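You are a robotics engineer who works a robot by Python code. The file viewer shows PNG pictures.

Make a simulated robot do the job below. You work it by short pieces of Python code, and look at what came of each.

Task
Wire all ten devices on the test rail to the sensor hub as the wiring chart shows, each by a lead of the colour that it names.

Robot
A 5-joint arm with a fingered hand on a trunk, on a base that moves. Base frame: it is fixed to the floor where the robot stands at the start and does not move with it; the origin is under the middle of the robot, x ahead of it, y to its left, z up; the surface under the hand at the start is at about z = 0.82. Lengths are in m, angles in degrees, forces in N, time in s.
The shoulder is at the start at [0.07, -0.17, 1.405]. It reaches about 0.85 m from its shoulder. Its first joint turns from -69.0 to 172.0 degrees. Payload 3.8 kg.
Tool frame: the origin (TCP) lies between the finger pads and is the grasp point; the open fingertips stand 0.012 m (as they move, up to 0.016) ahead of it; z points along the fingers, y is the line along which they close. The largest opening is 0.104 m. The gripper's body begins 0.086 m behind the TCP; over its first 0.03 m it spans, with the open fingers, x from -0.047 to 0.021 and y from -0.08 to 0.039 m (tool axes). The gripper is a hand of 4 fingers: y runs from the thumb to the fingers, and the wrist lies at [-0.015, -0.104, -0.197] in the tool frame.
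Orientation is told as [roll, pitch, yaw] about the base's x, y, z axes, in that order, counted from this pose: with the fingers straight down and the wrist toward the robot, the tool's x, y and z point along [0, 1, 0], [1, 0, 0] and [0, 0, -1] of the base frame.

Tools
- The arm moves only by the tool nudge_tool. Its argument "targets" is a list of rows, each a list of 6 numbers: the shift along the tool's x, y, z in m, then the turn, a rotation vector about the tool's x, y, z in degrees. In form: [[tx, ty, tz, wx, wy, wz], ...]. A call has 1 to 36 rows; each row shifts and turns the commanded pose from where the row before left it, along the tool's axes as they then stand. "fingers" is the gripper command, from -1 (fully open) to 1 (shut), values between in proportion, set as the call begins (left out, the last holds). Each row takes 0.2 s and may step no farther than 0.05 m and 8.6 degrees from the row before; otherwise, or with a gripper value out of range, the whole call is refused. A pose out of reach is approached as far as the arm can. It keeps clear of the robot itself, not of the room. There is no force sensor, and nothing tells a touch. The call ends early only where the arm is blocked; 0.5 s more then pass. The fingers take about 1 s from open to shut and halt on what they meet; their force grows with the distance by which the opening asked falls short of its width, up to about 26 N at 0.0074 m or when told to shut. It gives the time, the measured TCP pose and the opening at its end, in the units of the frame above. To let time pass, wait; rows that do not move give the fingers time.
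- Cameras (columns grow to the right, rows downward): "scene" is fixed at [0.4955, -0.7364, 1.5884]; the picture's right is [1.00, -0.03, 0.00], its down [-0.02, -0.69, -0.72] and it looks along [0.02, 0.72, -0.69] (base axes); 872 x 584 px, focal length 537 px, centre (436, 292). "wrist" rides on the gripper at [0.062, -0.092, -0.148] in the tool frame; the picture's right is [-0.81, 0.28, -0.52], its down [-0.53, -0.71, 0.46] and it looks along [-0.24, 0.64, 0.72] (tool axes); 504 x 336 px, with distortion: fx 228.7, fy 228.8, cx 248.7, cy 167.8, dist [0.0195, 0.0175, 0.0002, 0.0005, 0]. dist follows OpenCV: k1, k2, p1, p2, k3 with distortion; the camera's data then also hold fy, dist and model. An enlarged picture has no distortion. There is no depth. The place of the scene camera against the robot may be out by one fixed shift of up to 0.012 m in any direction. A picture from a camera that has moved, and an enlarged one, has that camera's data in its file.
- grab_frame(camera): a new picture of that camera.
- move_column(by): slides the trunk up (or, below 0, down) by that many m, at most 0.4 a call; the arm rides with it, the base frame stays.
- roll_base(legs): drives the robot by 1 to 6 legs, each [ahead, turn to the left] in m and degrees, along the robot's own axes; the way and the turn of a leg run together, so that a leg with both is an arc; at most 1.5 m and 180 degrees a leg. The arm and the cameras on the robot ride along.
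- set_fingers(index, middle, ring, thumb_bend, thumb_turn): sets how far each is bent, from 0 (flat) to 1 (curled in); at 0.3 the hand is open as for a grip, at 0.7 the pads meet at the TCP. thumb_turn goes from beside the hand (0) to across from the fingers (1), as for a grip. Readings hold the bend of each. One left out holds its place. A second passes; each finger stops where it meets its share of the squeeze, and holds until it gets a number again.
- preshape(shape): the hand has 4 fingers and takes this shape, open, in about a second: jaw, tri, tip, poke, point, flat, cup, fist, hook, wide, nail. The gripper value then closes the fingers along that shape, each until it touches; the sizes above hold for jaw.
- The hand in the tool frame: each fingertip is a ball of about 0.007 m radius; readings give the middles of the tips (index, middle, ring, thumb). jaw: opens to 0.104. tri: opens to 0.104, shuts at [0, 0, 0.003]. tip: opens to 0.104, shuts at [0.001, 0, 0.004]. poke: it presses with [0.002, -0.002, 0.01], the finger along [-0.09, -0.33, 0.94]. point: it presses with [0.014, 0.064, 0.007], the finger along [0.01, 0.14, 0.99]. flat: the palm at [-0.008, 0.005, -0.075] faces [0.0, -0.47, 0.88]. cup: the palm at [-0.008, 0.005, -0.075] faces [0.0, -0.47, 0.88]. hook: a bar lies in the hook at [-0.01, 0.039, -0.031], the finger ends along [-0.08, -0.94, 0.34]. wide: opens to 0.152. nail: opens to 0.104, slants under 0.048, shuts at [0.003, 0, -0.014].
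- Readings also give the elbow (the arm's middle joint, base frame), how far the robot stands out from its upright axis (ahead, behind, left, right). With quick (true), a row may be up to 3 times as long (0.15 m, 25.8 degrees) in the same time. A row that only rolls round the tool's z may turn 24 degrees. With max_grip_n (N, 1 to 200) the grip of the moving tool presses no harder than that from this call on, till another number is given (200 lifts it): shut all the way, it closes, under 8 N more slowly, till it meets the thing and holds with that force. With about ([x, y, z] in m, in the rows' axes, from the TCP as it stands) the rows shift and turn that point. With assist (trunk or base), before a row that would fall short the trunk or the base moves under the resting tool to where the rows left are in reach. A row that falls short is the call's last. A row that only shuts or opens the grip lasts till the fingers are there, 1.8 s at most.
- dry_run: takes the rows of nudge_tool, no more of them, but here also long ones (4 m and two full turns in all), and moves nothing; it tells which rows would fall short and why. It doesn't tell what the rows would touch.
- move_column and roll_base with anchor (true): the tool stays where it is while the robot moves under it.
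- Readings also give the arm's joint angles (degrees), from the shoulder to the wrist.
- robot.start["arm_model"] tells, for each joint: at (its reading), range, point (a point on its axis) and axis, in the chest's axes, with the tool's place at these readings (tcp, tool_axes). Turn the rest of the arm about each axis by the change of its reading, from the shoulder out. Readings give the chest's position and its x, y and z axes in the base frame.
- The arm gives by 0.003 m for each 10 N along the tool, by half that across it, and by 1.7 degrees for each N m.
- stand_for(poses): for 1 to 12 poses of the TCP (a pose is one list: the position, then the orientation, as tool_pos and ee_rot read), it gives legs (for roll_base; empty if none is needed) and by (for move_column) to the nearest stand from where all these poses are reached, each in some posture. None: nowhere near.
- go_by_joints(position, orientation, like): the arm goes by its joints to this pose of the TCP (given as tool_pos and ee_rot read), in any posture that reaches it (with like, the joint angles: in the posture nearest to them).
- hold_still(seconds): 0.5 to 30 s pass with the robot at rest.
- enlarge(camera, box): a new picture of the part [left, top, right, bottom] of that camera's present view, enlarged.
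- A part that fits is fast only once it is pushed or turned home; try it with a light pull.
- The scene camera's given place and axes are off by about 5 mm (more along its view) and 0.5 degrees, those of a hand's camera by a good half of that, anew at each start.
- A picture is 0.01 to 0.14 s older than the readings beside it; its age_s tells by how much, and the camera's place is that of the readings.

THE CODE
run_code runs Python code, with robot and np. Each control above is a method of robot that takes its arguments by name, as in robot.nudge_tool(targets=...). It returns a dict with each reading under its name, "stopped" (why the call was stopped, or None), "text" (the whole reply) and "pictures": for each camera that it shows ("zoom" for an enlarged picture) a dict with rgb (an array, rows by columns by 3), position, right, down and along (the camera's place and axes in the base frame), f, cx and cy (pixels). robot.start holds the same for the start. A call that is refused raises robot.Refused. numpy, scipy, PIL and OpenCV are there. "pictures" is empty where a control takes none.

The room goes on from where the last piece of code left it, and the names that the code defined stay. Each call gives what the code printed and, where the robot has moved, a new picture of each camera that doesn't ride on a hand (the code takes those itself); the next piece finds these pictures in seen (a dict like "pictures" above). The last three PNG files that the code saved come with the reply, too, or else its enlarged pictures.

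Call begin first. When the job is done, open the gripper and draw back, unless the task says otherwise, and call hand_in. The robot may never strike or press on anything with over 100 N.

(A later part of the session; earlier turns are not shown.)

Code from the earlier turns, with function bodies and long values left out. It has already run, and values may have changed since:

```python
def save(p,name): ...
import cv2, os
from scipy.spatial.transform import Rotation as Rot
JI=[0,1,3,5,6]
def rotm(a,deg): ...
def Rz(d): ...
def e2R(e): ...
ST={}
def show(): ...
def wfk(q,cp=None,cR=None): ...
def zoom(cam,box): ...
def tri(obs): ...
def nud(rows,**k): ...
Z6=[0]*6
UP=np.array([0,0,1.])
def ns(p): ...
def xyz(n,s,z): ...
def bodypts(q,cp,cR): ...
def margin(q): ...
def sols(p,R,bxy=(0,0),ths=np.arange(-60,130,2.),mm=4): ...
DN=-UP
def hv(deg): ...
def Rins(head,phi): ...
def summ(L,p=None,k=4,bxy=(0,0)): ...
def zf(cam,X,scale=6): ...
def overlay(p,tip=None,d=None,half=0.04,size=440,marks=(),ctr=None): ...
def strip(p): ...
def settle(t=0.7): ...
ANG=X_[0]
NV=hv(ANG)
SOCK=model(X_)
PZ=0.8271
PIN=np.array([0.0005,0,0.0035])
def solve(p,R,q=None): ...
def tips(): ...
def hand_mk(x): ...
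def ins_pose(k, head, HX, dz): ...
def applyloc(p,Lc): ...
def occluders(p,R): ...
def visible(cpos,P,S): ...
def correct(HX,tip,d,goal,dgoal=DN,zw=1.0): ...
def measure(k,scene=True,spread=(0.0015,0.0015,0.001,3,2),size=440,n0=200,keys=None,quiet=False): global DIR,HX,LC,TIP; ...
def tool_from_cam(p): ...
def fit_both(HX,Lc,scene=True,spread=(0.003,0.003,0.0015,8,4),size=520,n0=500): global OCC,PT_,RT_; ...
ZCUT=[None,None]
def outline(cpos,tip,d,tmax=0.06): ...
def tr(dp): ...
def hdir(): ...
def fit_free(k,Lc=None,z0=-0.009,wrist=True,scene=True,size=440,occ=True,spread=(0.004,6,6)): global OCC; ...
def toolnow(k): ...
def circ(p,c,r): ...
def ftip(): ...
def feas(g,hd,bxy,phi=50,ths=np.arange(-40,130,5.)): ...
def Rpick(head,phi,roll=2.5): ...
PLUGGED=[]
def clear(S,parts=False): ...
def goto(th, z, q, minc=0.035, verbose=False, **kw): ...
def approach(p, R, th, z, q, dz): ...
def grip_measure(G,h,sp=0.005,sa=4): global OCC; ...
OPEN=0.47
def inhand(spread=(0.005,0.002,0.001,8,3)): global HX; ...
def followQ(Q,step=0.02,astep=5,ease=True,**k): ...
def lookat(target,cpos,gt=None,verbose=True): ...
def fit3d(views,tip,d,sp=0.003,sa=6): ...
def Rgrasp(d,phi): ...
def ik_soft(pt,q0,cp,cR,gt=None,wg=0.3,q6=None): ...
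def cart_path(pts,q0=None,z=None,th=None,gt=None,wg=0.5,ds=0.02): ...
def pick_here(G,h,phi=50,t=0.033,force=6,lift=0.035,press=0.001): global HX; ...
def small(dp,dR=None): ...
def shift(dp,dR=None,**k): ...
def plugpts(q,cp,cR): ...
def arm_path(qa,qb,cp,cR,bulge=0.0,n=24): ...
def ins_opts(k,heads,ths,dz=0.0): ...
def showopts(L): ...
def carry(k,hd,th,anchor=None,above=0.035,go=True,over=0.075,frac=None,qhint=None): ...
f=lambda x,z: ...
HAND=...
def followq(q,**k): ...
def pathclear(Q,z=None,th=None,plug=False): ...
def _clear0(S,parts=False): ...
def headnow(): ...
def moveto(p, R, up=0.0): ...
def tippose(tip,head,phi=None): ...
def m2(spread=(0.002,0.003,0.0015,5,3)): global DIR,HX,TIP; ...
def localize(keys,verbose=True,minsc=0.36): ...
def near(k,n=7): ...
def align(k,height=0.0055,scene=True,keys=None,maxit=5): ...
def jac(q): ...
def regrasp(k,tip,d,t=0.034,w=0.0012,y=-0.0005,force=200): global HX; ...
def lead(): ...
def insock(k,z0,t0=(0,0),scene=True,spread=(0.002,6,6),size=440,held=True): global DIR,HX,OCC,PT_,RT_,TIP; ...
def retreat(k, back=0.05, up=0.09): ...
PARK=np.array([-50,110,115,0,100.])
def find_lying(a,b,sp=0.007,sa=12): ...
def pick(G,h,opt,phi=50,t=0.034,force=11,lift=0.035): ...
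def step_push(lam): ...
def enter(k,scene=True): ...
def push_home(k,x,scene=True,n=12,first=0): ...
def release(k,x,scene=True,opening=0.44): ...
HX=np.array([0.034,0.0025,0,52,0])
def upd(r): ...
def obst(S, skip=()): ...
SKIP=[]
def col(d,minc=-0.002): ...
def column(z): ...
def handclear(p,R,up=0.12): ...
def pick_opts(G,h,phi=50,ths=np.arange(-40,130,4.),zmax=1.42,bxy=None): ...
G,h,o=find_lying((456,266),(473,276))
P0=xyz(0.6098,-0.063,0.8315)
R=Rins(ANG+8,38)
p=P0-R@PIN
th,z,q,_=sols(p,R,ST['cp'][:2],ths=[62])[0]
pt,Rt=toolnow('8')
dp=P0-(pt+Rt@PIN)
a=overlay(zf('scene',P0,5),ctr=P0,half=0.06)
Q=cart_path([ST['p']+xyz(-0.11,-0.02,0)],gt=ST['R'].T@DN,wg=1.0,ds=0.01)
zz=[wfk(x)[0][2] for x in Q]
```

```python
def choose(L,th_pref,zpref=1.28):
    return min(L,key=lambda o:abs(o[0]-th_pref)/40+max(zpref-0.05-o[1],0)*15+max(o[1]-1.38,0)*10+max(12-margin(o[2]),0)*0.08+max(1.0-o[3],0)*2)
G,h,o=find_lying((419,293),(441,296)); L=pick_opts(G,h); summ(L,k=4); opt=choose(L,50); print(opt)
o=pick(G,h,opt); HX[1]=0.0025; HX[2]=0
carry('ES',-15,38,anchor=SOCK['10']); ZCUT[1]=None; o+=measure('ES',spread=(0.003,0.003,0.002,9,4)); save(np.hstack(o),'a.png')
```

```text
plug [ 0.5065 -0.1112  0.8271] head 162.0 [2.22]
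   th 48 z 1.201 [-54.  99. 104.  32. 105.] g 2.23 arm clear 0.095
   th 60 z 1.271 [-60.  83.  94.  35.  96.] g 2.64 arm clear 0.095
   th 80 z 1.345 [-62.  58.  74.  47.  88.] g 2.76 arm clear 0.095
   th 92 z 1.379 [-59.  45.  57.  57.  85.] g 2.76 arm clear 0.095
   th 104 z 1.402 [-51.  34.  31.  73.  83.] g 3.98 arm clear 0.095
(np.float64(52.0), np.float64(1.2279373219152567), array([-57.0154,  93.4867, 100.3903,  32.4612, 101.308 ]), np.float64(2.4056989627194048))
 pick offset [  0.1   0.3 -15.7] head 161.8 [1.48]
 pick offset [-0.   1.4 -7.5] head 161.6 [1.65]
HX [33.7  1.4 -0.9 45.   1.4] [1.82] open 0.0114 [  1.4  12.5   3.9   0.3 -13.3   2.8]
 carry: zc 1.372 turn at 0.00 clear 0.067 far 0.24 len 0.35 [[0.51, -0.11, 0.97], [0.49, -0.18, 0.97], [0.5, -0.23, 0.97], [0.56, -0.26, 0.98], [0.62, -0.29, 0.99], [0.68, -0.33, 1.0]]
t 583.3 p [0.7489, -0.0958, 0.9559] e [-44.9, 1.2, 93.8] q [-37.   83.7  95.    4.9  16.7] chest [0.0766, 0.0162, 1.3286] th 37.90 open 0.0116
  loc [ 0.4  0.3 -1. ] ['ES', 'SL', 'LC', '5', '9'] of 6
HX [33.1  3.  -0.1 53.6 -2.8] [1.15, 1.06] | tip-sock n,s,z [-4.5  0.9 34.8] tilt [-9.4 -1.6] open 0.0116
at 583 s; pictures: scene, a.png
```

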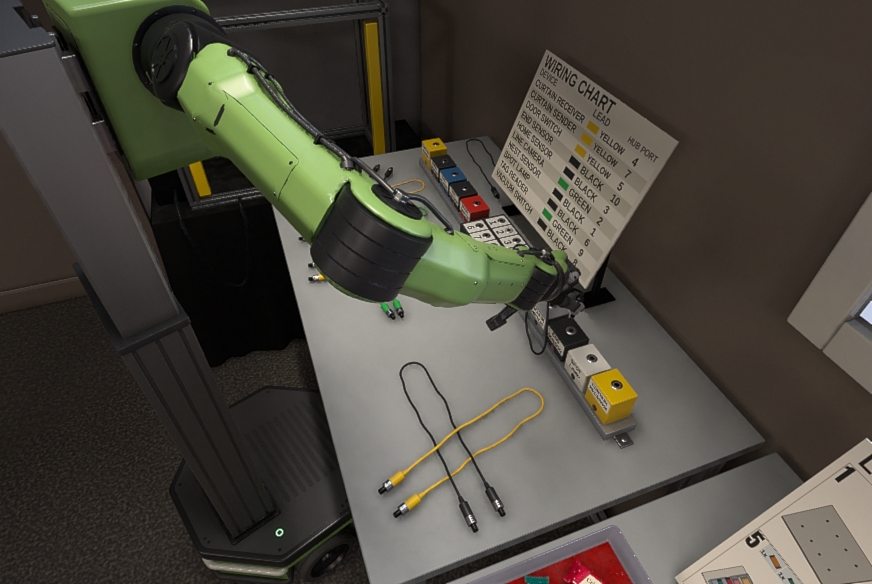

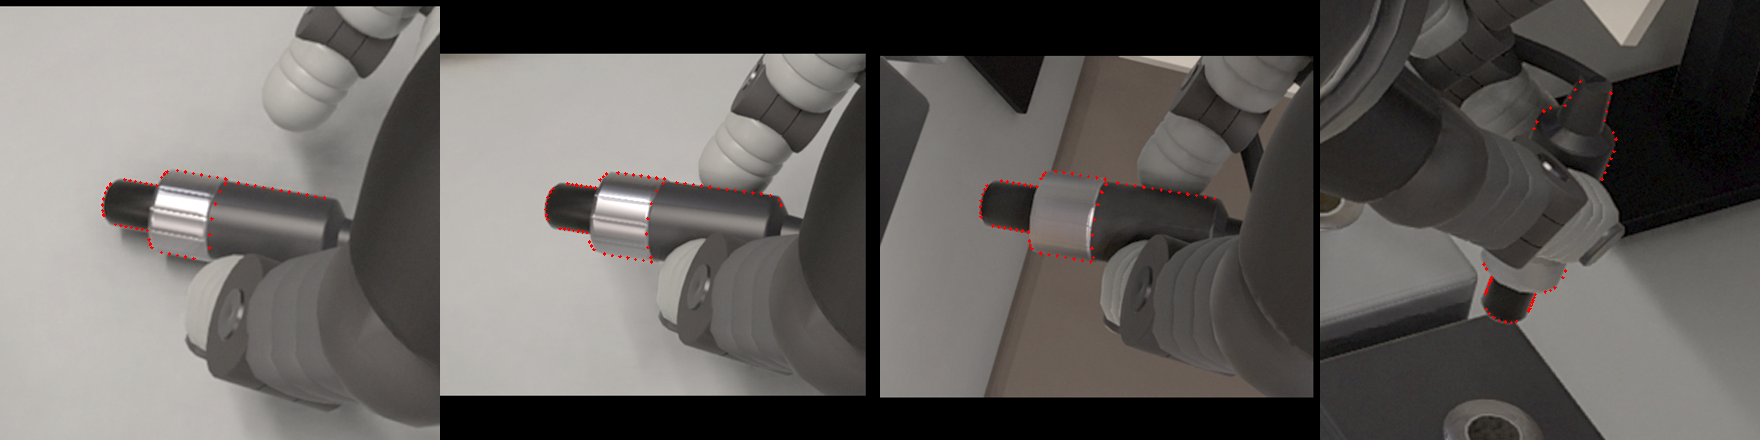

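```python
o=align('ES'); x,o2=enter('ES'); save(np.hstack(o+o2),'a.png')
```

```text
HX [33.5  2.9 -0.  51.  -3.3] [1.23, 0.78] | tip-sock n,s,z [ 1.3 -2.4 11.3] tilt [ 2.5 -0.9] open 0.0116
HX [33.2  2.2 -0.6 50.1 -2.2] [1.24, 0.63] | tip-sock n,s,z [ 0.3 -0.1  5.4] tilt [1.2 1. ] open 0.0116
ES depth 7.3 tilt n 5.2 s -7.1 [0.22, 0.12] HX [33.9 -0.8  4.9 44.7 -9.3] tool [-5.2 -1.1 29.5] [ 1.1  5.   5.4 -1.1 -9.5  3.4]
at 593 s; pictures: scene, a.png
```

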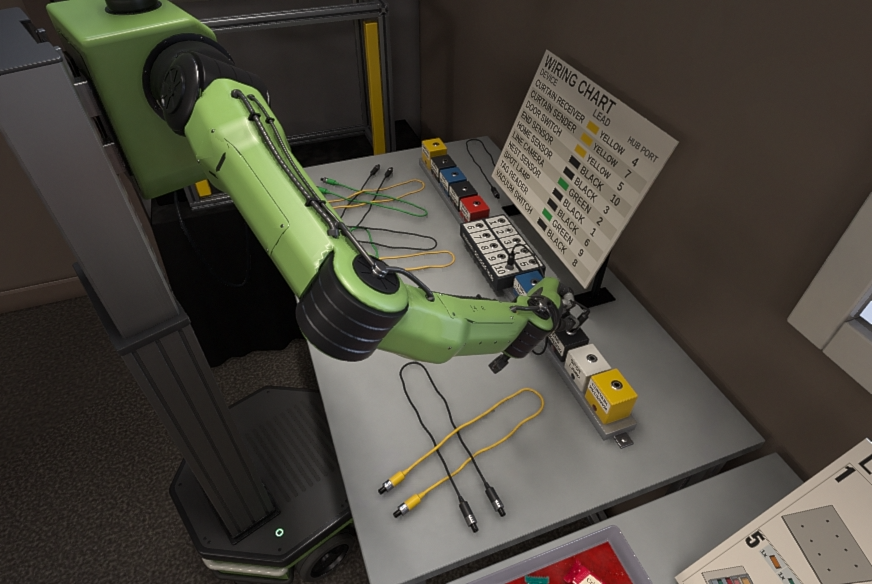

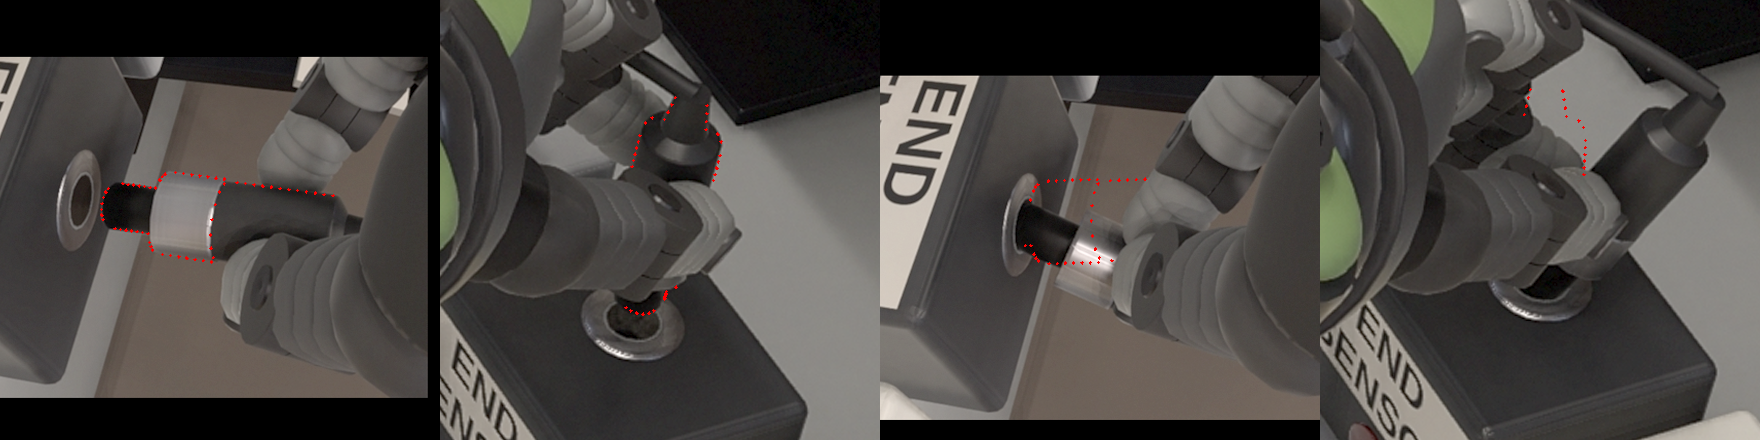

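```python
Lc=localize(near('ES')); X=SOCK['ES']; pw=applyloc(zf('wrist',X+UP*0.02,3.5),Lc); ps=zf('scene',X+UP*0.03,5); pt,Rt=tool_from_cam(pw)
OCC=occluders(pt,Rt)
try:
    d0=xyz(-0.45,0.15,-0.88); d0/=np.linalg.norm(d0); tA,dA,o=fit3d([pw,ps],X+xyz(0.0005,0,-0.001),d0,sp=0.004,sa=14)
finally: OCC=None
print(ns(tA-X),ns(pt-X))
save(np.hstack([overlay(pw,tA,dA,half=0.06,size=700),overlay(ps,tA,dA,half=0.07,size=700)]),'a.png')
```

```text
loc [ 0.7  0.8 -0.1] ['SL', '9'] of 5
tip [ 0.6806 -0.3338  0.8813] dir [-0.446 -0.021 -0.895] [0.4, 0.22]
[-0.0021 -0.001  -0.0036] [-0.005  -0.0011  0.0294]
at 593 s; pictures: a.png
```

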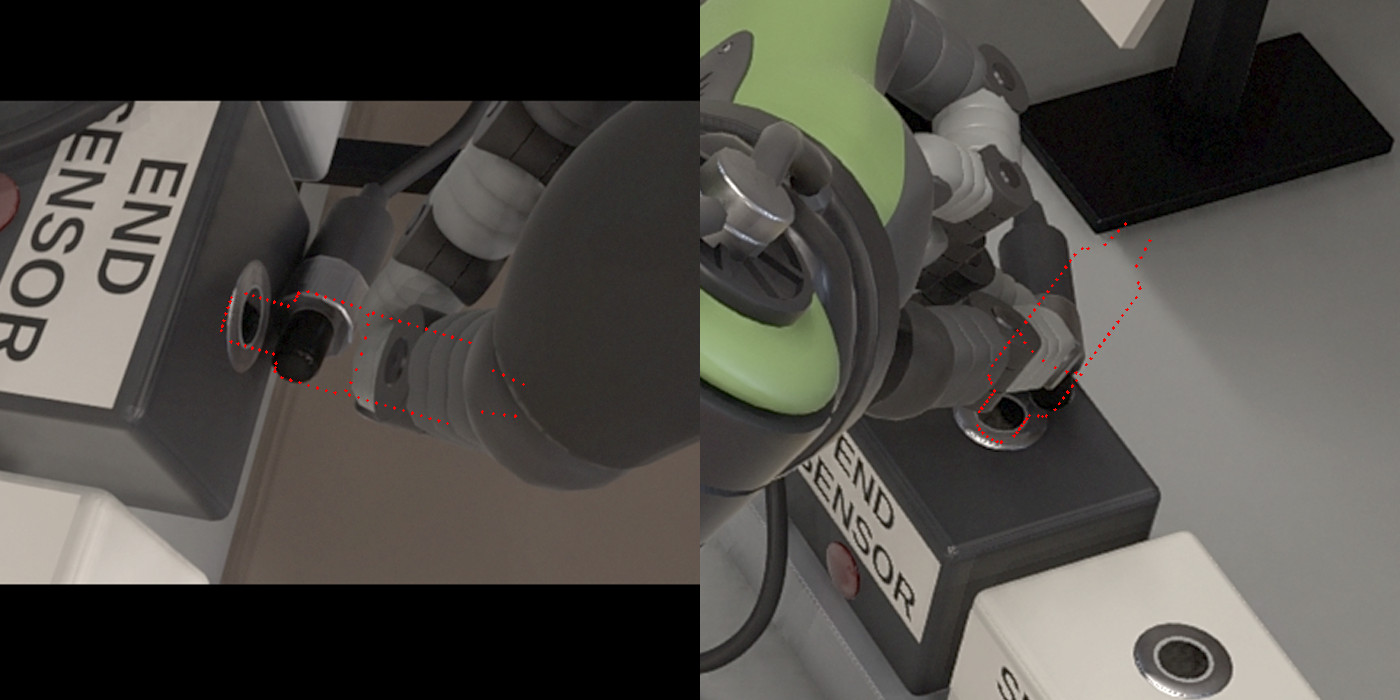

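```python
nud([Z6],fingers=0.97,max_grip_n=3); shift(-hdir()*0.02+UP*0.012); shift(-hdir()*0.03+UP*0.02); col(0.10); settle(1)
Lc=localize(near('ES')); pw=applyloc(zf('wrist',X+UP*0.01,2.2),Lc); ps=zf('scene',X,4); save(np.hstack([ps['rgb'],cv2.resize(pw['rgb'],None,fx=584/pw['rgb'].shape[0],fy=584/pw['rgb'].shape[0])]),'a.png')
```

```text
loc [-0.4  0.7 -0.1] ['ES', 'VS', 'SL', 'LC', '5', '9'] of 6
at 601 s; pictures: scene, a.png
```

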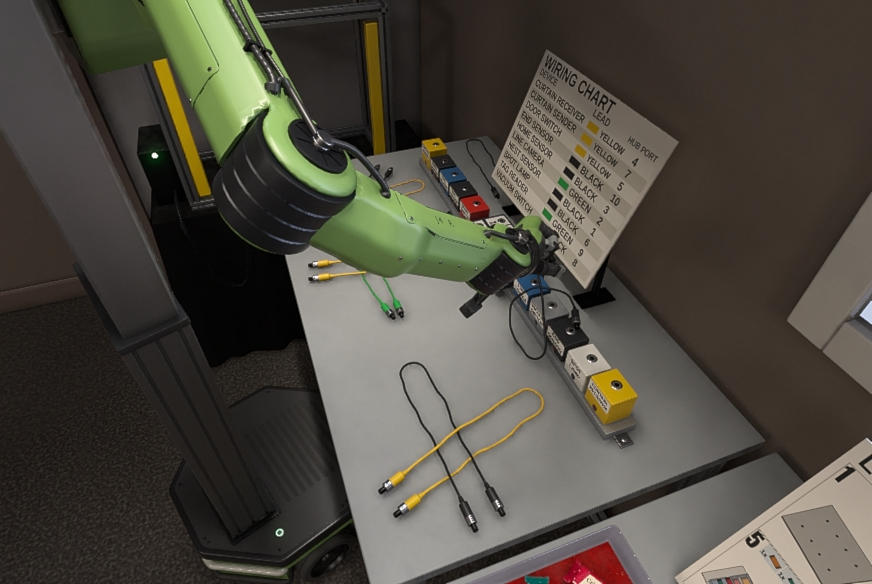

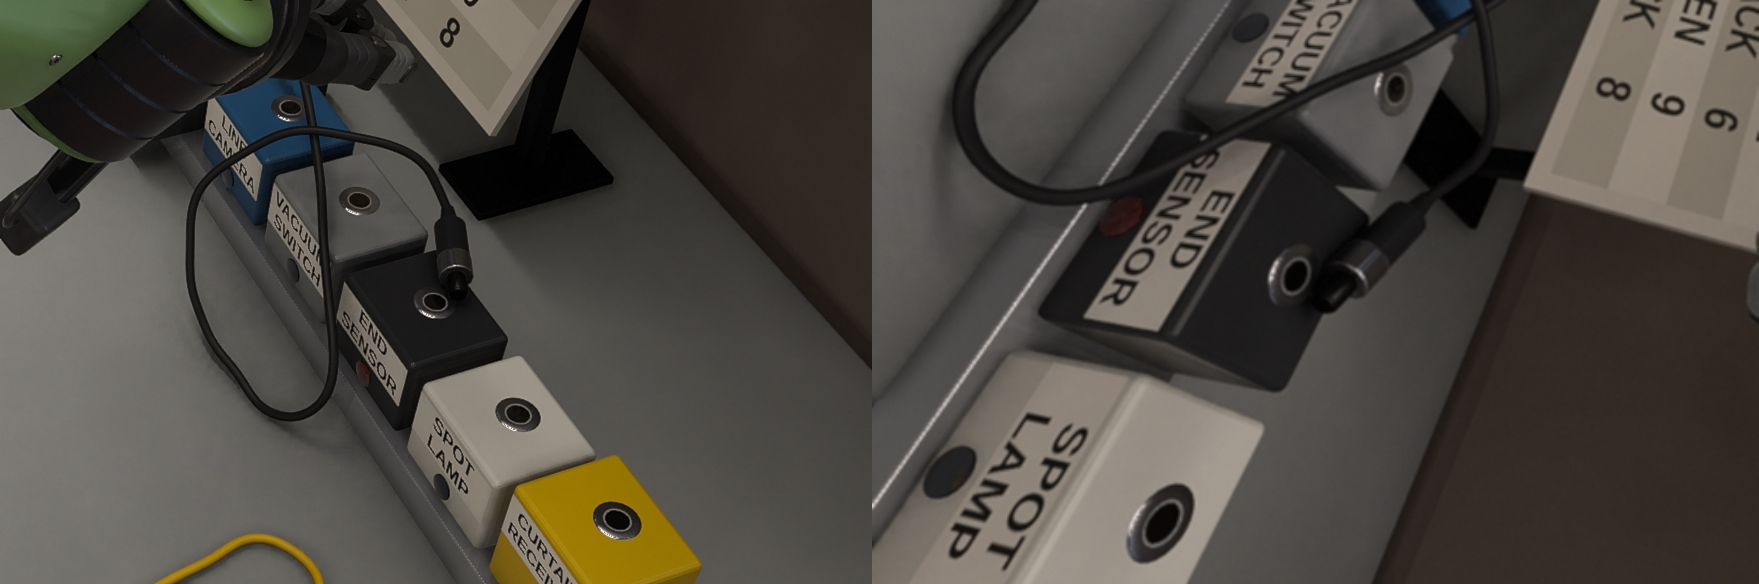

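```python
k_=584/pw['rgb'].shape[0]
A,e1=tri([(pw,(1322-872)/k_,303/k_),(ps,459,293)]);B,e2=tri([(pw,(1424-872)/k_,203/k_),(ps,447,207)]); print(ns(A),ns(B),e1,e2,np.linalg.norm(A-B))
tA,dA,o=fit3d([pw,ps],A,(A-B)/np.linalg.norm(A-B)); print(np.degrees(np.arctan2(dA[1],dA[0])))
for phi in(-50,-60,-70,-80):
    R=Rgrasp(dA,phi); p=tA-0.031*dA-R@PIN; print(phi,'hand %.3f'%handclear(p,R)); summ(sols(p,R,ST['cp'][:2],ths=np.arange(-30,110,3.)),k=5,bxy=ST['cp'][:2])
save(np.hstack(o),'a.png')
```

```text
[ 0.691  -0.3371  0.8915] [ 0.7114 -0.2918  0.8944] [0.0003, 0.0003] [0.001, 0.001] 0.049776572566093566
tip [ 0.6899 -0.338   0.8918] dir [-0.435 -0.901 -0.005] [1.63, 1.99]
-97.15083766836767
-50 hand -0.001
   th 51 z 1.212 [   8.   53.   96. -108.   34.] g 0.89 arm clear 0.036
   th 54 z 1.279 [   1.   52.   90. -100.   42.] g 1.39 arm clear 0.036
   th 57 z 1.327 [ -3.  51.  84. -93.  48.] g 1.77 arm clear 0.036
   th 60 z 1.365 [ -6.  50.  77. -87.  52.] g 2.08 arm clear 0.036
   th 63 z 1.398 [ -8.  49.  71. -82.  55.] g 2.34 arm clear 0.036
   th 66 z 1.426 [-10.  48.  65. -77.  58.] g 2.64 arm clear 0.036
   th 69 z 1.450 [-10.  47.  58. -71.  61.] g 2.96 arm clear 0.036
   th 72 z 1.472 [-10.  46.  50. -66.  63.] g 3.34 arm clear 0.036
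-60 hand -0.001
   th 45 z 1.225 [  14.   46.   97. -103.   33.] g 0.84 arm clear 0.060
   th 48 z 1.293 [  6.  46.  90. -94.  41.] g 1.40 arm clear 0.060
   th 51 z 1.341 [  1.  46.  85. -87.  47.] g 1.81 arm clear 0.060
   th 54 z 1.379 [ -2.  46.  79. -80.  51.] g 2.12 arm clear 0.060
   th 57 z 1.412 [ -5.  46.  73. -75.  55.] g 2.44 arm clear 0.060
   th 60 z 1.440 [ -6.  45.  67. -70.  58.] g 2.72 arm clear 0.060
   th 63 z 1.464 [ -7.  45.  60. -65.  61.] g 3.03 arm clear 0.060
-70 hand -0.001
   th 39 z 1.265 [ 16.  38.  94. -93.  34.] g 1.08 arm clear 0.085
   th 42 z 1.324 [ 10.  39.  88. -84.  40.] g 1.55 arm clear 0.085
   th 45 z 1.368 [  6.  40.  82. -77.  45.] g 1.98 arm clear 0.085
   th 48 z 1.404 [  2.  41.  76. -71.  50.] g 2.35 arm clear 0.085
   th 51 z 1.434 [  0.  41.  71. -66.  53.] g 2.71 arm clear 0.085
   th 54 z 1.460 [ -2.  41.  65. -60.  57.] g 3.12 arm clear 0.085
   th 57 z 1.483 [ -3.  41.  59. -56.  60.] g 3.47 arm clear 0.085
-80 hand -0.001
   th 30 z 1.267 [ 22.  28.  91. -88.  29.] g 0.89 arm clear 0.107
   th 33 z 1.334 [ 16.  30.  85. -77.  35.] g 1.43 arm clear 0.109
   th 36 z 1.381 [ 13.  31.  79. -69.  39.] g 1.96 arm clear 0.109
   th 39 z 1.418 [ 10.  32.  73. -63.  43.] g 2.43 arm clear 0.109
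   th 42 z 1.448 [  8.  34.  67. -57.  47.] g 2.92 arm clear 0.109
   th 45 z 1.474 [  6.  35.  61. -51.  50.] g 3.43 arm clear 0.109
at 601 s; pictures: a.png
```

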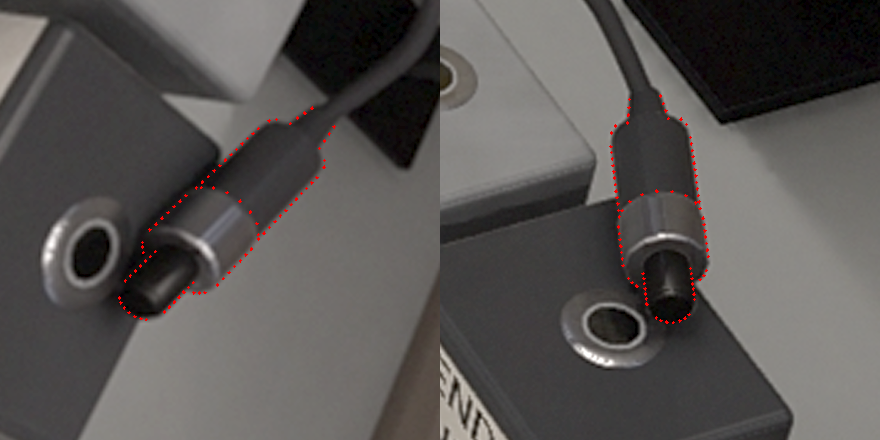

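```python
for pos,hd,phi in[((0.50,-0.2),110,-55),((0.48,-0.2),100,-60),((0.5,-0.17),120,-55)]:
    print(pos,hd,phi); summ(pick_opts(xyz(*pos,PZ),hd,phi),k=4,bxy=ST['cp'][:2])
phi=-80; R=rotm(dA,-5)@Rgrasp(dA,phi); print(R[:,1]); HX=np.array([0.031,0.0012,0.0,phi,0])
def hand_mk(x):
    t,w,y,phi,psi=x; s,c=np.sin(np.radians(phi)),np.cos(np.radians(phi)); sg=1 if phi>=0 else -1
    d=np.array([s*np.cos(np.radians(psi)),np.sin(np.radians(psi)),c*np.cos(np.radians(psi))])
    return PIN+w*sg*np.array([-c,0,s])+np.array([0,y,0])+t*d,d
a,_d=hand_mk(HX); p=tA-R@a; th,z,q,_=sols(p,R,ST['cp'][:2],ths=[34])[0]; print(z,q)
nud([Z6],fingers=OPEN); approach(p,R,th,z,q,0.03); settle(0.5); show()
Lc=localize(near('ES')); pw=applyloc(zf('wrist',tA-0.02*dA,3.5),Lc); ps=zf('scene',tA-0.02*dA); pt,Rt=tool_from_cam(pw); dp=tA-(pt+Rt@a); print(ns(dp)*1000)
save(np.hstack([overlay(x_,tA,dA,half=0.05) for x_ in(pw,ps)]),'a.png')
```

```text
(0.5, -0.2) 110 -55
   none
(0.48, -0.2) 100 -60
   none
(0.5, -0.17) 120 -55
   none
[ 0.9885 -0.1236 -0.0872]
1.4167245174984056 [ 18.642   26.8047  66.9617 -65.3888  33.3805]
t 608.6 p [0.7665, -0.0732, 0.9239] e [-9.8, 5.1, -7.4] q [ 18.6  26.9  67.2 -65.6  33.4] chest [0.0774, 0.0147, 1.4433] th 33.82 open 0.029
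  loc [-0.2  0.8  0. ] ['LC'] of 2
[  1.0659   3.5508 -25.5678]
at 609 s; pictures: scene, a.png
```

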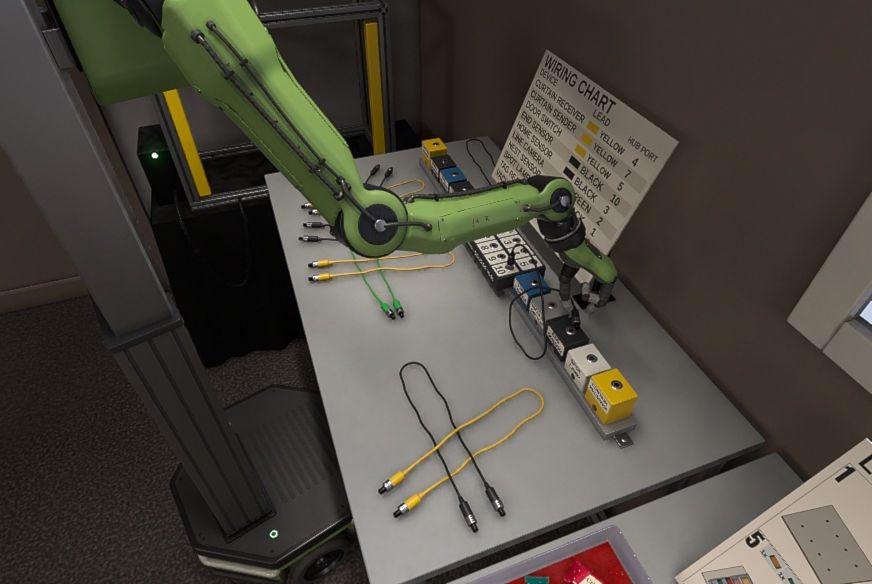

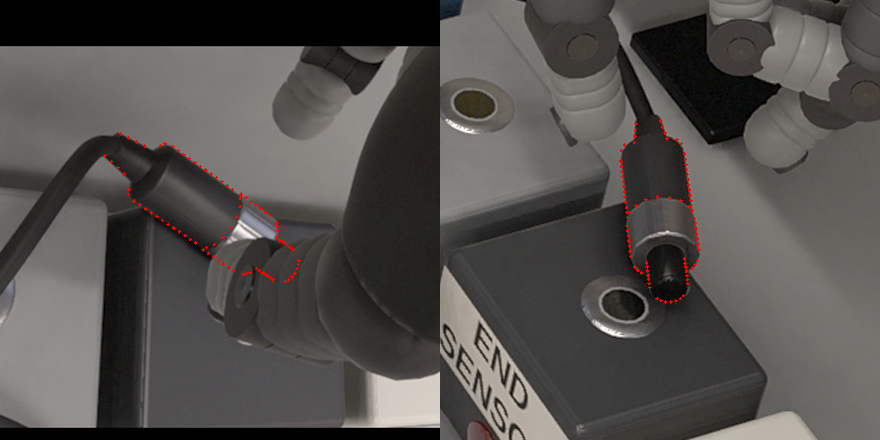

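```python
import io,contextlib
def quiet_opts(*a,**k):
    with contextlib.redirect_stdout(io.StringIO()): return pick_opts(*a,**k)
TH=np.arange(-20,120,5.)
for pos in[(0.50,-0.2),(0.46,-0.2),(0.52,-0.12),(0.54,-0.28)]:
    print(pos,' '.join('%d:%d/%d'%(hd,len(quiet_opts(xyz(*pos,PZ),hd,-50,TH)),len(quiet_opts(xyz(*pos,PZ),hd,50,TH))) for hd in range(0,135,10)))
save(np.zeros((8,8,3),np.uint8),'a.png')
```

```text
(0.5, -0.2) 0:3/4 10:5/0 20:6/0 30:7/0 40:9/0 50:7/0 60:4/2 70:2/0 80:1/2 90:0/3 100:0/5 110:0/6 120:0/7 130:0/9
(0.46, -0.2) 0:3/1 10:5/0 20:7/0 30:8/0 40:7/0 50:3/0 60:3/1 70:2/1 80:1/1 90:0/4 100:0/5 110:0/6 120:0/8 130:0/8
(0.52, -0.12) 0:1/2 10:3/4 20:5/0 30:6/0 40:7/0 50:8/0 60:5/0 70:4/1 80:3/0 90:1/2 100:0/3 110:0/5 120:0/6 130:0/7
(0.54, -0.28) 0:4/5 10:6/3 20:7/1 30:9/0 40:10/0 50:12/8 60:5/1 70:1/1 80:0/4 90:0/5 100:0/6 110:0/7 120:0/9 130:0/9
at 609 s; pictures: a.png
```

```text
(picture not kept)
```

```python
shift(dp*[1,1,0]); col(dp[2]+0.006); settle(0.5); pt,Rt=toolnow('ES'); dp=tA-(pt+Rt@a); print(ns(dp)*1000); shift(dp*[0.7,0.7,0]+UP*(dp[2]-0.006)/2)
nud([Z6],fingers=1,max_grip_n=9); col(0.008); col(0.05); settle(0.5); print(ST['r']['opening'],ftip())
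def transit(th,z,q,zc=None,anchor=None,minc=0.02,go=True):
    # carry the held plug to posture (th,q) with the trunk at zc; the base turns where it does least harm
    bxy=ST['cp'][:2]; qa=ST['q'].copy(); th0=ST['th']; best=None
    for fr in ([0.] if abs(th-th0)<1.5 else [0,0.25,0.5,0.75,1.]):
      for bulge in(0,0.04,0.08):
        cp=np.r_[bxy,zc]; Q=[qa]+arm_path(qa,q,cp,Rz(th),bulge); i=int(round(fr*(len(Q)-1)))
        C=[(x,th0) for x in Q[:i+1]]+[(Q[i],t) for t in np.linspace(th0,th,10)]+[(x,th) for x in Q[i:]]
        P=np.array([wfk(x,cp,Rz(t))[0] for x,t in C]); mc=min(clear(np.vstack([bodypts(x,cp,Rz(t)),plugpts(x,cp,Rz(t))])).min() for x,t in C)
        far=0 if anchor is None else np.linalg.norm(P-anchor,axis=1).max(); ln=np.linalg.norm(np.diff(P,axis=0),axis=1).sum()
        cost=ln+5*max(far-0.42,0)+30*max(0.028-mc,0)+3*max(0.3-ns(P)[:,0].min(),0)
        if best is None or cost<best[0]: best=(cost,fr,i,Q,mc,far,ln,P)
        if mc>0.028: break
    cost,fr,i,Q,mc,far,ln,P=best; print(' transit: zc %.3f turn at %.2f clear %.3f far %.2f len %.2f'%(zc,fr,mc,far,ln),np.round(ns(P[::8]),2).tolist()); assert mc>minc
    if not go: return
    if abs(zc-ST['cp'][2])>0.003: column(zc)
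    if i>0: followQ(Q[1:i+1],step=0.025,astep=6)
    if abs(th-th0)>=1.5: upd(robot.roll_base(legs=[[0,float(th-th0)]]))
    if i<len(Q)-1: followQ(Q[i+1:],step=0.025,astep=6)
    if np.abs(ST['q']-q).max()>2.5: print('  short',np.round(ST['q']-q)); followq(q,minc=0.01,step=0.02)
def putdown(G,h,phi,opt,anchor=None):
    th,z,q,_=opt; R=Rpick(h,phi); zc=min(1.48,max(ST['cp'][2]+0.93-ST['p'][2],z+0.1)); transit(th,z,q,zc,anchor)
    q,z=solve(G-R@PIN,R,q); followQ([q]); column(z+0.015); col(-0.0125); nud([Z6]*3,fingers=0.35); col(0.02); col(min(0.1,1.483-ST['cp'][2])); settle(0.5)
G=xyz(0.54,-0.28,PZ); L=pick_opts(G,50,-50); summ(L,k=5,bxy=ST['cp'][:2]); opt=choose(L,45,1.33); print(opt)
putdown(G,50,-50,opt,SOCK['10']); goto(75,1.47,PARK); settle(0.5); save(zoom('scene',[400,240,640,420]),'a.png')
```

```text
[-0.1871 -0.0806 -6.0067]
0.0134 [  1.   12.    4.4   0.  -13.2   1.9]
   th 28 z 1.179 [-50. 106. 100.  39.  -3.] g 1.89 arm clear 0.071
   th 40 z 1.263 [-58.  89.  91.  40. -13.] g 2.53 arm clear 0.071
   th 52 z 1.316 [-61.  74.  80.  45. -19.] g 2.80 arm clear 0.071
   th 64 z 1.354 [-61.  60.  67.  53. -24.] g 2.89 arm clear 0.071
   th 76 z 1.383 [-58.  47.  50.  64. -26.] g 3.09 arm clear 0.071
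   th 88 z 1.394 [-51.  36.  23.  80. -27.] g 5.43 arm clear 0.071
(np.float64(44.0), np.float64(1.282734787962787), array([-59.3911,  84.2292,  87.2744,  41.6465, -15.3505]), np.float64(2.6439516869508295))
 transit: zc 1.442 turn at 1.00 clear 0.034 far 0.31 len 0.33 [[0.7, -0.31, 0.93], [0.64, -0.33, 0.95], [0.56, -0.34, 0.97], [0.48, -0.36, 0.99], [0.53, -0.3, 0.99]]
at 642 s; pictures: scene, a.png
```

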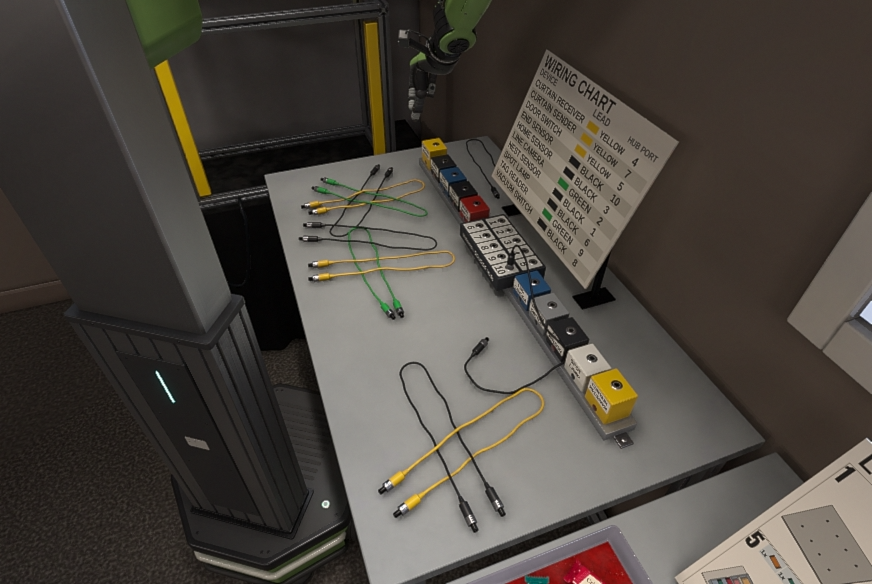

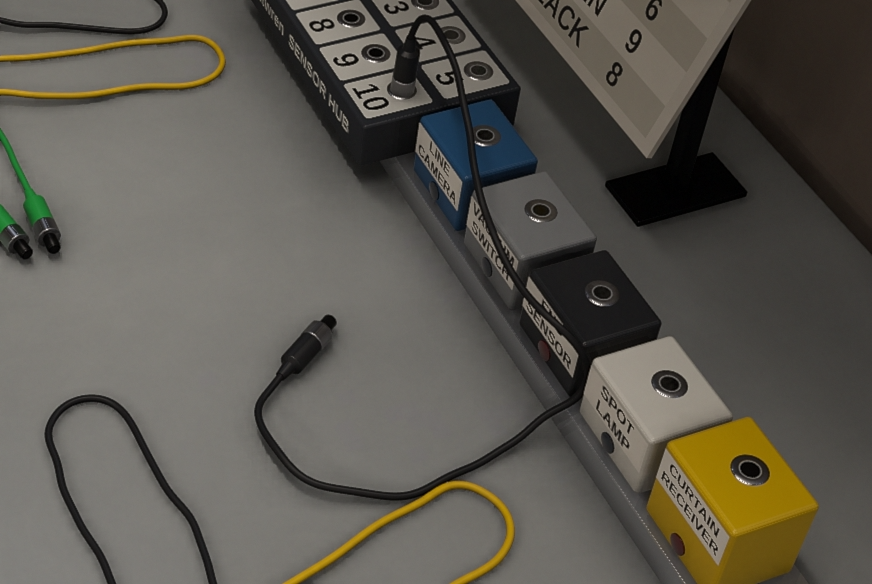

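```python
import inspect
r=robot.grab_frame(camera='scene')
from PIL import Image
Image.fromarray(r['pictures']['scene']['rgb']).resize((1744,1168),Image.LANCZOS).save('/tmp/s.png')
```

```text
save (p, name)
ray (p, u, v)
onz (p, u, v, z)
proj (p, X)
rotm (a, deg)
Rz (d)
fk (q, pts=False)
e2R (e)
R2e (R)
upd (r)
show ()
wfk (q, cp=None, cR=None)
q7 (q)
look_ik (cpos, target, q0=None)
wpic (name=None)
zoom (cam, box)
hires (cam, box, scale)
tri (obs)
nud (rows, **k)
ns (p)
xyz (n, s, z)
bodypts (q, cp, cR)
boxd (P, lo, hi)
clear (S, parts=False)
goj (q)
arm_ik (p, R, sg)
margin (q)
refine (p, R, q, z, th, bxy)
sols (p, R, bxy=(0, 0), ths=array([-60., -58., -56., -54., -52., -50., -48., -46., -44., -42., -40., -38., -36., -34., -32., -30., -28., -26., -24., -22., -20., -18., -16., -14., -12.,
       -10.,  -8.,  -6.,  -4.,  -2.,   0.,   2.,   4.,   6.,   8.,  10.,  12.,  14.,  16.,  18.,  20.,  22.,  24.,  26.,  28.,  30.,  32.,  34.,  36.,  38.,
        40.,  42.,  44.,  46.,  48.,  50.,  52.,  54.,  56.,  58.,  60.,  62.,  64.,  66.,  68.,  70.,  72.,  74.,  76.,  78.,  80.,  82.,  84.,  86.,  88.,
        90.,  92.,  94.,  96.,  98., 100., 102., 104., 106., 108., 110., 112., 114., 116., 118., 120., 122., 124., 126., 128.]), mm=4)
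hv (deg)
Rpick (head, phi, roll=2.5)
Rins (head, phi)
summ (L, p=None, k=4, bxy=(0, 0))
turn (th)
column (z)
rows_from (poses, p0=None, R0_=None)
followq (q, **k)
wcam (p, R)
free_px (uv)
rawcam (cam)
projd (p, X)
zoomat (cam, X, scale=6)
rect (p, X, half=0.016, ppm=8000, ex=None, ey=None)
ringk (r, w, ppm=8000, R=0.007)
findsock (p, X, search=0.012)
sockview (keys, cam='wrist', scale=4.5)
sheet (ims, n=7)
fromimg (p, keys)
camR (c)
model (x)
bundle (V, VS_, x0=None)
fix (p, cam, e=None)
zf (cam, X, scale=6)
conf ()
cpose (c)
cclear (c)
simul (steps, c=None, verbose=True)
run (steps, minc=0.03, **kw)
rectplug (p, tip, d, ppm=12000, t0=-0.008, t1=0.07, hw=0.016)
perp (d)
outline (cpos, tip, d, tmax=0.06)
grads (p, sig)
escore (p, G, tip, d, tmax)
fitplug (views, mk, x0, spread, prior=None, tmax=0.06, n0=500, seed=0)
overlay (p, tip=None, d=None, half=0.04, size=440, marks=(), ctr=None)
lying (views, g, hd, zfree=False, sp=0.006, sa=10)
guess (a, b)
unfix (p, raw, Y)
strip (p)
settle (t=0.7)
bundle2 (V, VS_, stand, sb=(0.004, 0.01), verbose=True)
solve (p, R, q=None)
tips ()
small (dp, dR=None)
shift (dp, dR=None, **k)
col (d, minc=-0.002)
hand_mk (x)
fit_hand (x0=None, scene=False, spread=(0.004, 0.003, 0.001, 8, 3), size=440)
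ins_pose (k, head, HX, dz)
localize (keys, verbose=True, minsc=0.36)
applyloc (p, Lc)
occluders (p, R)
visible (cpos, P, S)
_outline0 (cpos, tip, d, tmax=0.06)
fit_both (HX, Lc, scene=True, spread=(0.003, 0.003, 0.0015, 8, 4), size=520, n0=500)
near (k, n=7)
correct (HX, tip, d, goal, dgoal=array([-0., -0., -1.]), zw=1.0)
measure (k, scene=True, spread=(0.0015, 0.0015, 0.001, 3, 2), size=440, n0=200, keys=None, quiet=False)
tool_from_cam (p)
_outline1 (cpos, tip, d, tmax=0.06)
tr (dp)
hdir ()
fit_free (k, Lc=None, z0=-0.009, wrist=True, scene=True, size=440, occ=True, spread=(0.004, 6, 6))
toolnow (k)
regrasp (k, tip, d, t=0.034, w=0.0012, y=-0.0005, force=200)
circ (p, c, r)
ftip ()
feas (g, hd, bxy, phi=50, ths=array([-40., -35., -30., -25., -20., -15., -10.,  -5.,   0.,   5.,  10.,  15.,  20.,  25.,  30.,  35.,  40.,  45.,  50.,  55.,  60.,  65.,  70.,  75.,  80.,
        85.,  90.,  95., 100., 105., 110., 115., 120., 125.]))
find_lying (a, b, sp=0.007, sa=12)
pick_opts (G, h, phi=50, ths=array([-40., -36., -32., -28., -24., -20., -16., -12.,  -8.,  -4.,   0.,   4.,   8.,  12.,  16.,  20.,  24.,  28.,  32.,  36.,  40.,  44.,  48.,  52.,  56.,
        60.,  64.,  68.,  72.,  76.,  80.,  84.,  88.,  92.,  96., 100., 104., 108., 112., 116., 120., 124., 128.]), zmax=1.42, bxy=None)
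_clear0 (S, parts=False)
goto (th, z, q, minc=0.035, verbose=False, **kw)
approach (p, R, th, z, q, dz)
grip_measure (G, h, sp=0.005, sa=4)
inhand (spread=(0.005, 0.002, 0.001, 8, 3))
ik_soft (pt, q0, cp, cR, gt=None, wg=0.3, q6=None)
cart_path (pts, q0=None, z=None, th=None, gt=None, wg=0.5, ds=0.02)
followQ (Q, step=0.02, astep=5, ease=True, **k)
lookat (target, cpos, gt=None, verbose=True)
fit3d (views, tip, d, sp=0.003, sa=6)
Rgrasp (d, phi)
pick_here (G, h, phi=50, t=0.033, force=6, lift=0.035, press=0.001)
plugpts (q, cp, cR)
arm_path (qa, qb, cp, cR, bulge=0.0, n=24)
ins_opts (k, heads, ths, dz=0.0)
showopts (L)
carry (k, hd, th, anchor=None, above=0.035, go=True, over=0.075, frac=None, qhint=None)
align (k, height=0.0055, scene=True, keys=None, maxit=5)
_followq0 (q, step=0.03, astep=6, minc=0.02, **k)
pathclear (Q, z=None, th=None, plug=False)
headnow ()
moveto (p, R, up=0.0)
tippose (tip, head, phi=None)
m2 (spread=(0.002, 0.003, 0.0015, 5, 3))
jac (q)
lead ()
insock (k, z0, t0=(0, 0), scene=True, spread=(0.002, 6, 6), size=440, held=True)
retreat (k, back=0.05, up=0.09)
step_push (lam)
enter (k, scene=True)
push_home (k, x, scene=True, n=12, first=0)
release (k, x, scene=True, opening=0.44)
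obst (S, skip=())
handclear (p, R, up=0.12)
choose (L, th_pref, zpref=1.28)
quiet_opts (*a, **k)
transit (th, z, q, zc=None, anchor=None, minc=0.02, go=True)
putdown (G, h, phi, opt, anchor=None)
at 642 s; pictures: s.png
```

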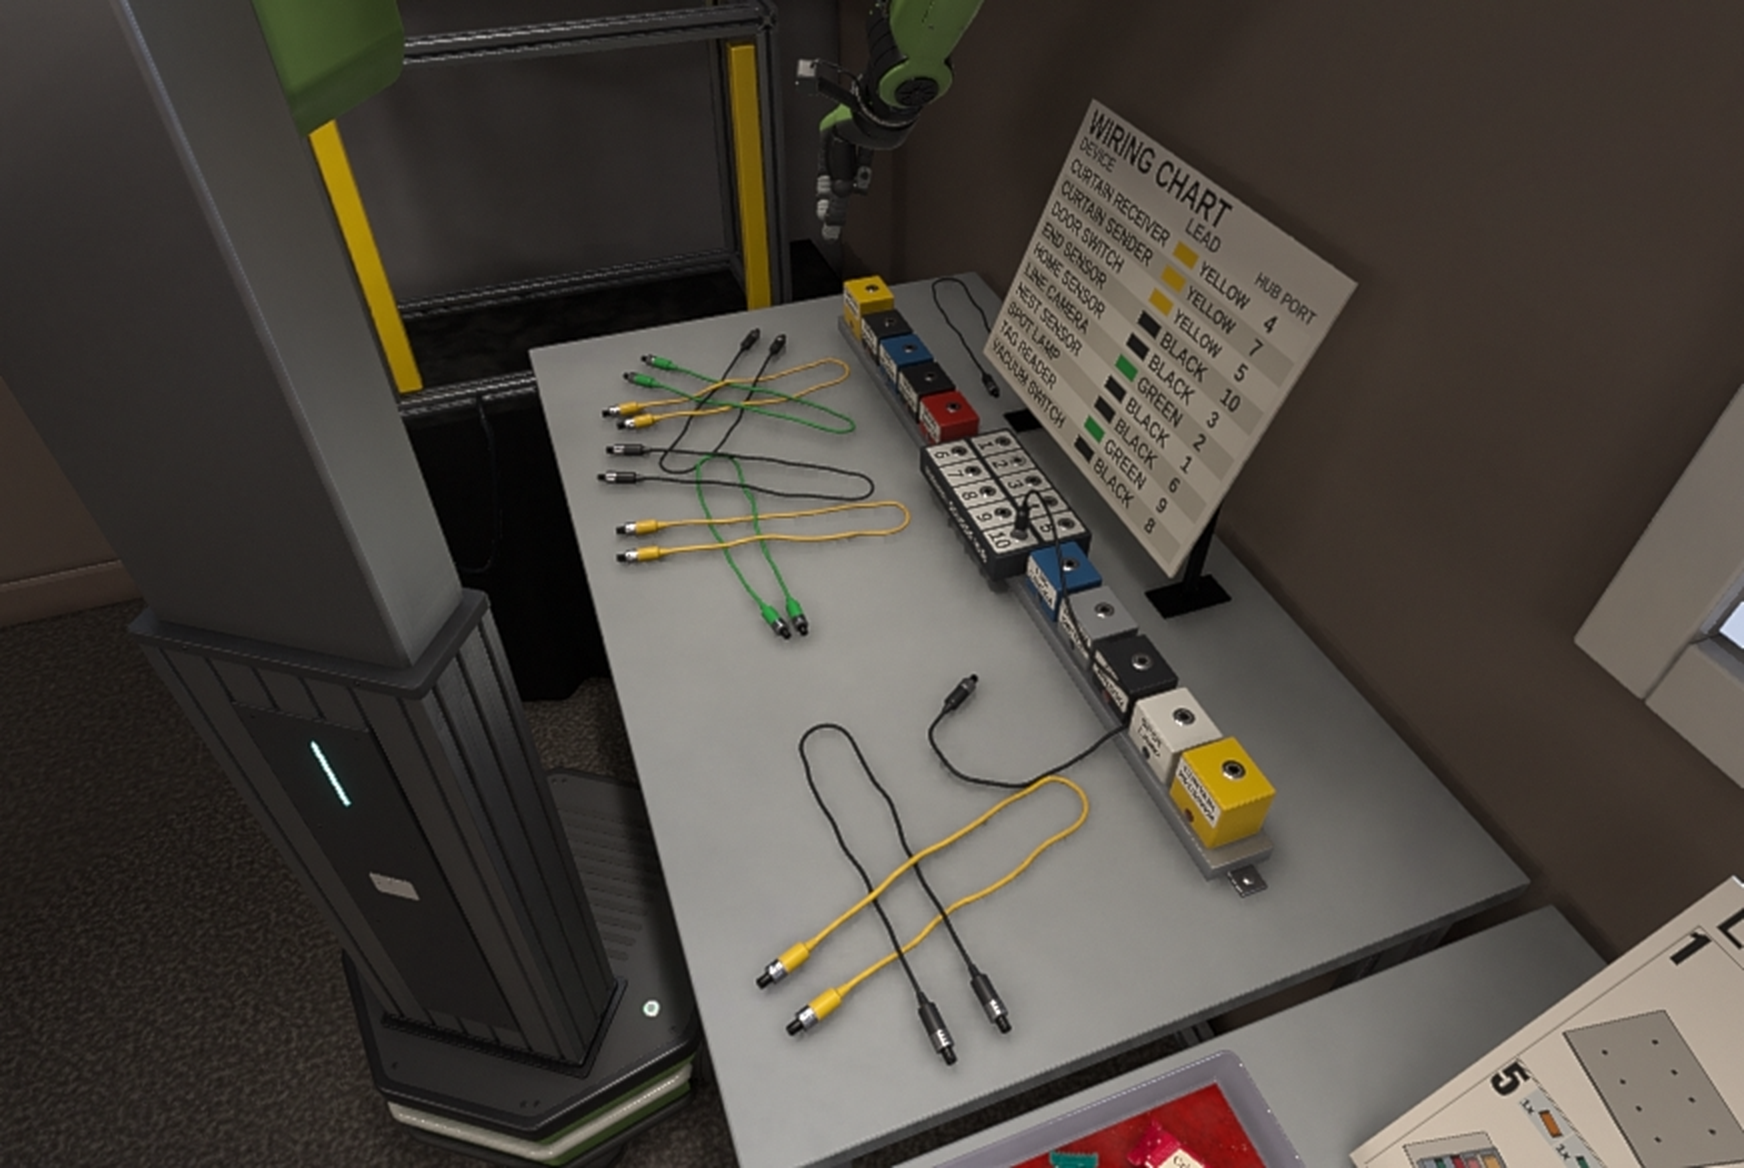

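```python
def plugclear(S,ks):
    c=np.ones(len(S))
    for k in ks:
        X=SOCK[k]; r=np.linalg.norm(S[:,:2]-X[:2],axis=1); z=S[:,2]-X[2]
        c=np.minimum(c,np.minimum(np.hypot(np.maximum(r-0.0073,0),np.maximum(z-0.032,0)),np.hypot(np.maximum(r-0.004,0),np.maximum(z-0.044,0)))-S[:,3])
    return c
def dense(H):
    out=[H]
    for ch in([0,2,3,4,15],[1,5,6,7,8,9]):
        for a,b in zip(ch[:-1],ch[1:]): out.append(np.array([H[a]+(H[b]-H[a])*t for t in(0.25,0.5,0.75)]))
    return np.vstack(out)
HD=dense(HAND)
def hc(k,hd,ks,phi=50,t=0.034):
    p,R=ins_pose(k,hd,np.array([t,0.001,0,phi,0]),-0.0115); S=np.c_[p+HD[:,:3]@R.T,HD[:,3]]; return plugclear(S,ks).min()*1000
hds=list(range(-45,46,10)); print(hds)
for name,k,ks in [('thumb nb','9',['10']),('index nb','7',['6']),('both','8',['7','9']),('back, front full','3',['6','7','8','9','10']),('back+index nb','3',['2','6','7','8','9','10']),('back+thumb nb','3',['4','6','7','8','9','10']),('front, back full','8',['1','2','3','4','5']),('dev both','NS',['DS','TR'])]:
    for phi,t in((50,0.034),(50,0.038),(40,0.036)): print('%-18s'%name,phi,t,[round(hc(k,h,ks,phi,t)) for h in hds])
HX=np.array([0.034,0.001,0,50,0])
for k in ['6','8','9','1','3','5','LC','VS','SL','CR','DS','NS','TR','HS','CS']:
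    s=''
    for hd in(-35,-25,-15,-5,5,15,25):
        L=ins_opts(k,[hd],np.arange(-20,125,5.)); s+=' | %d:'%hd+(('%d..%d'%(min(o['th'] for o in L),max(o['th'] for o in L))) if L else '-')
    print(k,s)
```

```text
[-45, -35, -25, -15, -5, 5, 15, 25, 35, 45]
thumb nb           50 0.034 [13, 10, 8, 5, 1, -4, -9, -11, -11, -6]
thumb nb           50 0.038 [13, 10, 8, 5, 1, -3, -6, -11, -11, -6]
thumb nb           40 0.036 [14, 11, 8, 4, 0, -4, -7, -11, -11, -4]
index nb           50 0.034 [-10, -10, -7, -3, 1, 4, 7, 9, 11, 14]
index nb           50 0.038 [-9, -9, -5, -2, 1, 4, 7, 9, 11, 14]
index nb           40 0.036 [-7, -8, -6, -2, 0, 4, 7, 9, 12, 15]
both               50 0.034 [-10, -10, -7, -3, 1, -4, -9, -11, -11, -6]
both               50 0.038 [-9, -9, -5, -2, 1, -3, -6, -11, -11, -6]
both               40 0.036 [-7, -8, -6, -2, 0, -4, -7, -11, -11, -4]
back, front full   50 0.034 [-8, -2, 2, -3, -2, 1, 6, 0, -4, -5]
back, front full   50 0.038 [-5, 0, 4, 0, 1, 5, 8, 3, -1, -2]
back, front full   40 0.036 [0, 6, 6, 5, 8, 12, 12, 9, 5, 3]
back+index nb      50 0.034 [-10, -10, -7, -3, -2, 1, 6, 0, -4, -5]
back+index nb      50 0.038 [-9, -9, -5, -2, 1, 4, 7, 3, -1, -2]
back+index nb      40 0.036 [-7, -8, -6, -2, 0, 4, 7, 9, 5, 3]
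back+thumb nb      50 0.034 [-8, -2, 2, -3, -2, -4, -9, -11, -11, -6]
back+thumb nb      50 0.038 [-5, 0, 4, 0, 1, -3, -6, -11, -11, -6]
back+thumb nb      40 0.036 [0, 6, 6, 4, 0, -4, -7, -11, -11, -4]
front, back full   50 0.034 [29, 32, 35, 38, 42, 41, 37, 34, 31, 26]
front, back full   50 0.038 [29, 32, 35, 38, 42, 41, 37, 34, 31, 26]
front, back full   40 0.036 [29, 32, 35, 39, 42, 41, 38, 34, 30, 25]
dev both           50 0.034 [6, 11, 16, 22, 25, 20, 14, 7, 0, -2]
dev both           50 0.038 [8, 12, 17, 23, 26, 21, 15, 8, 3, 1]
dev both           40 0.036 [13, 14, 18, 23, 25, 20, 14, 9, 6, 7]
6  | -35:- | -25:- | -15:60..60 | -5:- | 5:60..65 | 15:60..70 | 25:55..70
8  | -35:- | -25:50..55 | -15:- | -5:55..55 | 5:50..60 | 15:50..65 | 25:50..65
9  | -35:20..20 | -25:50..50 | -15:50..50 | -5:50..55 | 5:45..60 | 15:45..60 | 25:45..65
1  | -35:75..75 | -25:25..65 | -15:65..65 | -5:- | 5:60..70 | 15:60..70 | 25:60..75
3  | -35:- | -25:55..60 | -15:- | -5:55..60 | 5:55..65 | 15:55..70 | 25:55..70
5  | -35:40..50 | -25:50..50 | -15:50..50 | -5:50..60 | 5:45..60 | 15:50..65 | 25:50..70
LC  | -35:45..45 | -25:- | -15:40..50 | -5:40..50 | 5:40..55 | 15:40..60 | 25:40..65
VS  | -35:40..40 | -25:35..45 | -15:35..45 | -5:35..50 | 5:35..50 | 15:35..60 | 25:40..65
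SL  | -35:30..40 | -25:30..40 | -15:30..45 | -5:30..50 | 5:35..55 | 15:35..60 | 25:40..55
CR  | -35:30..40 | -25:30..40 | -15:30..50 | -5:30..50 | 5:35..50 | 15:40..50 | 25:-
DS  | -35:80..85 | -25:- | -15:55..70 | -5:70..70 | 5:70..70 | 15:65..75 | 25:65..75
NS  | -35:85..100 | -25:80..90 | -15:- | -5:75..75 | 5:75..75 | 15:75..80 | 25:70..85
TR  | -35:95..120 | -25:90..100 | -15:- | -5:65..85 | 5:- | 15:80..80 | 25:80..90
HS  | -35:100..120 | -25:95..120 | -15:90..105 | -5:95..95 | 5:90..90 | 15:90..90 | 25:85..95
CS  | -35:110..120 | -25:105..120 | -15:95..115 | -5:85..85 | 5:55..100 | 15:95..95 | 25:95..100
at 642 s; pictures: none, as the robot has not moved
```

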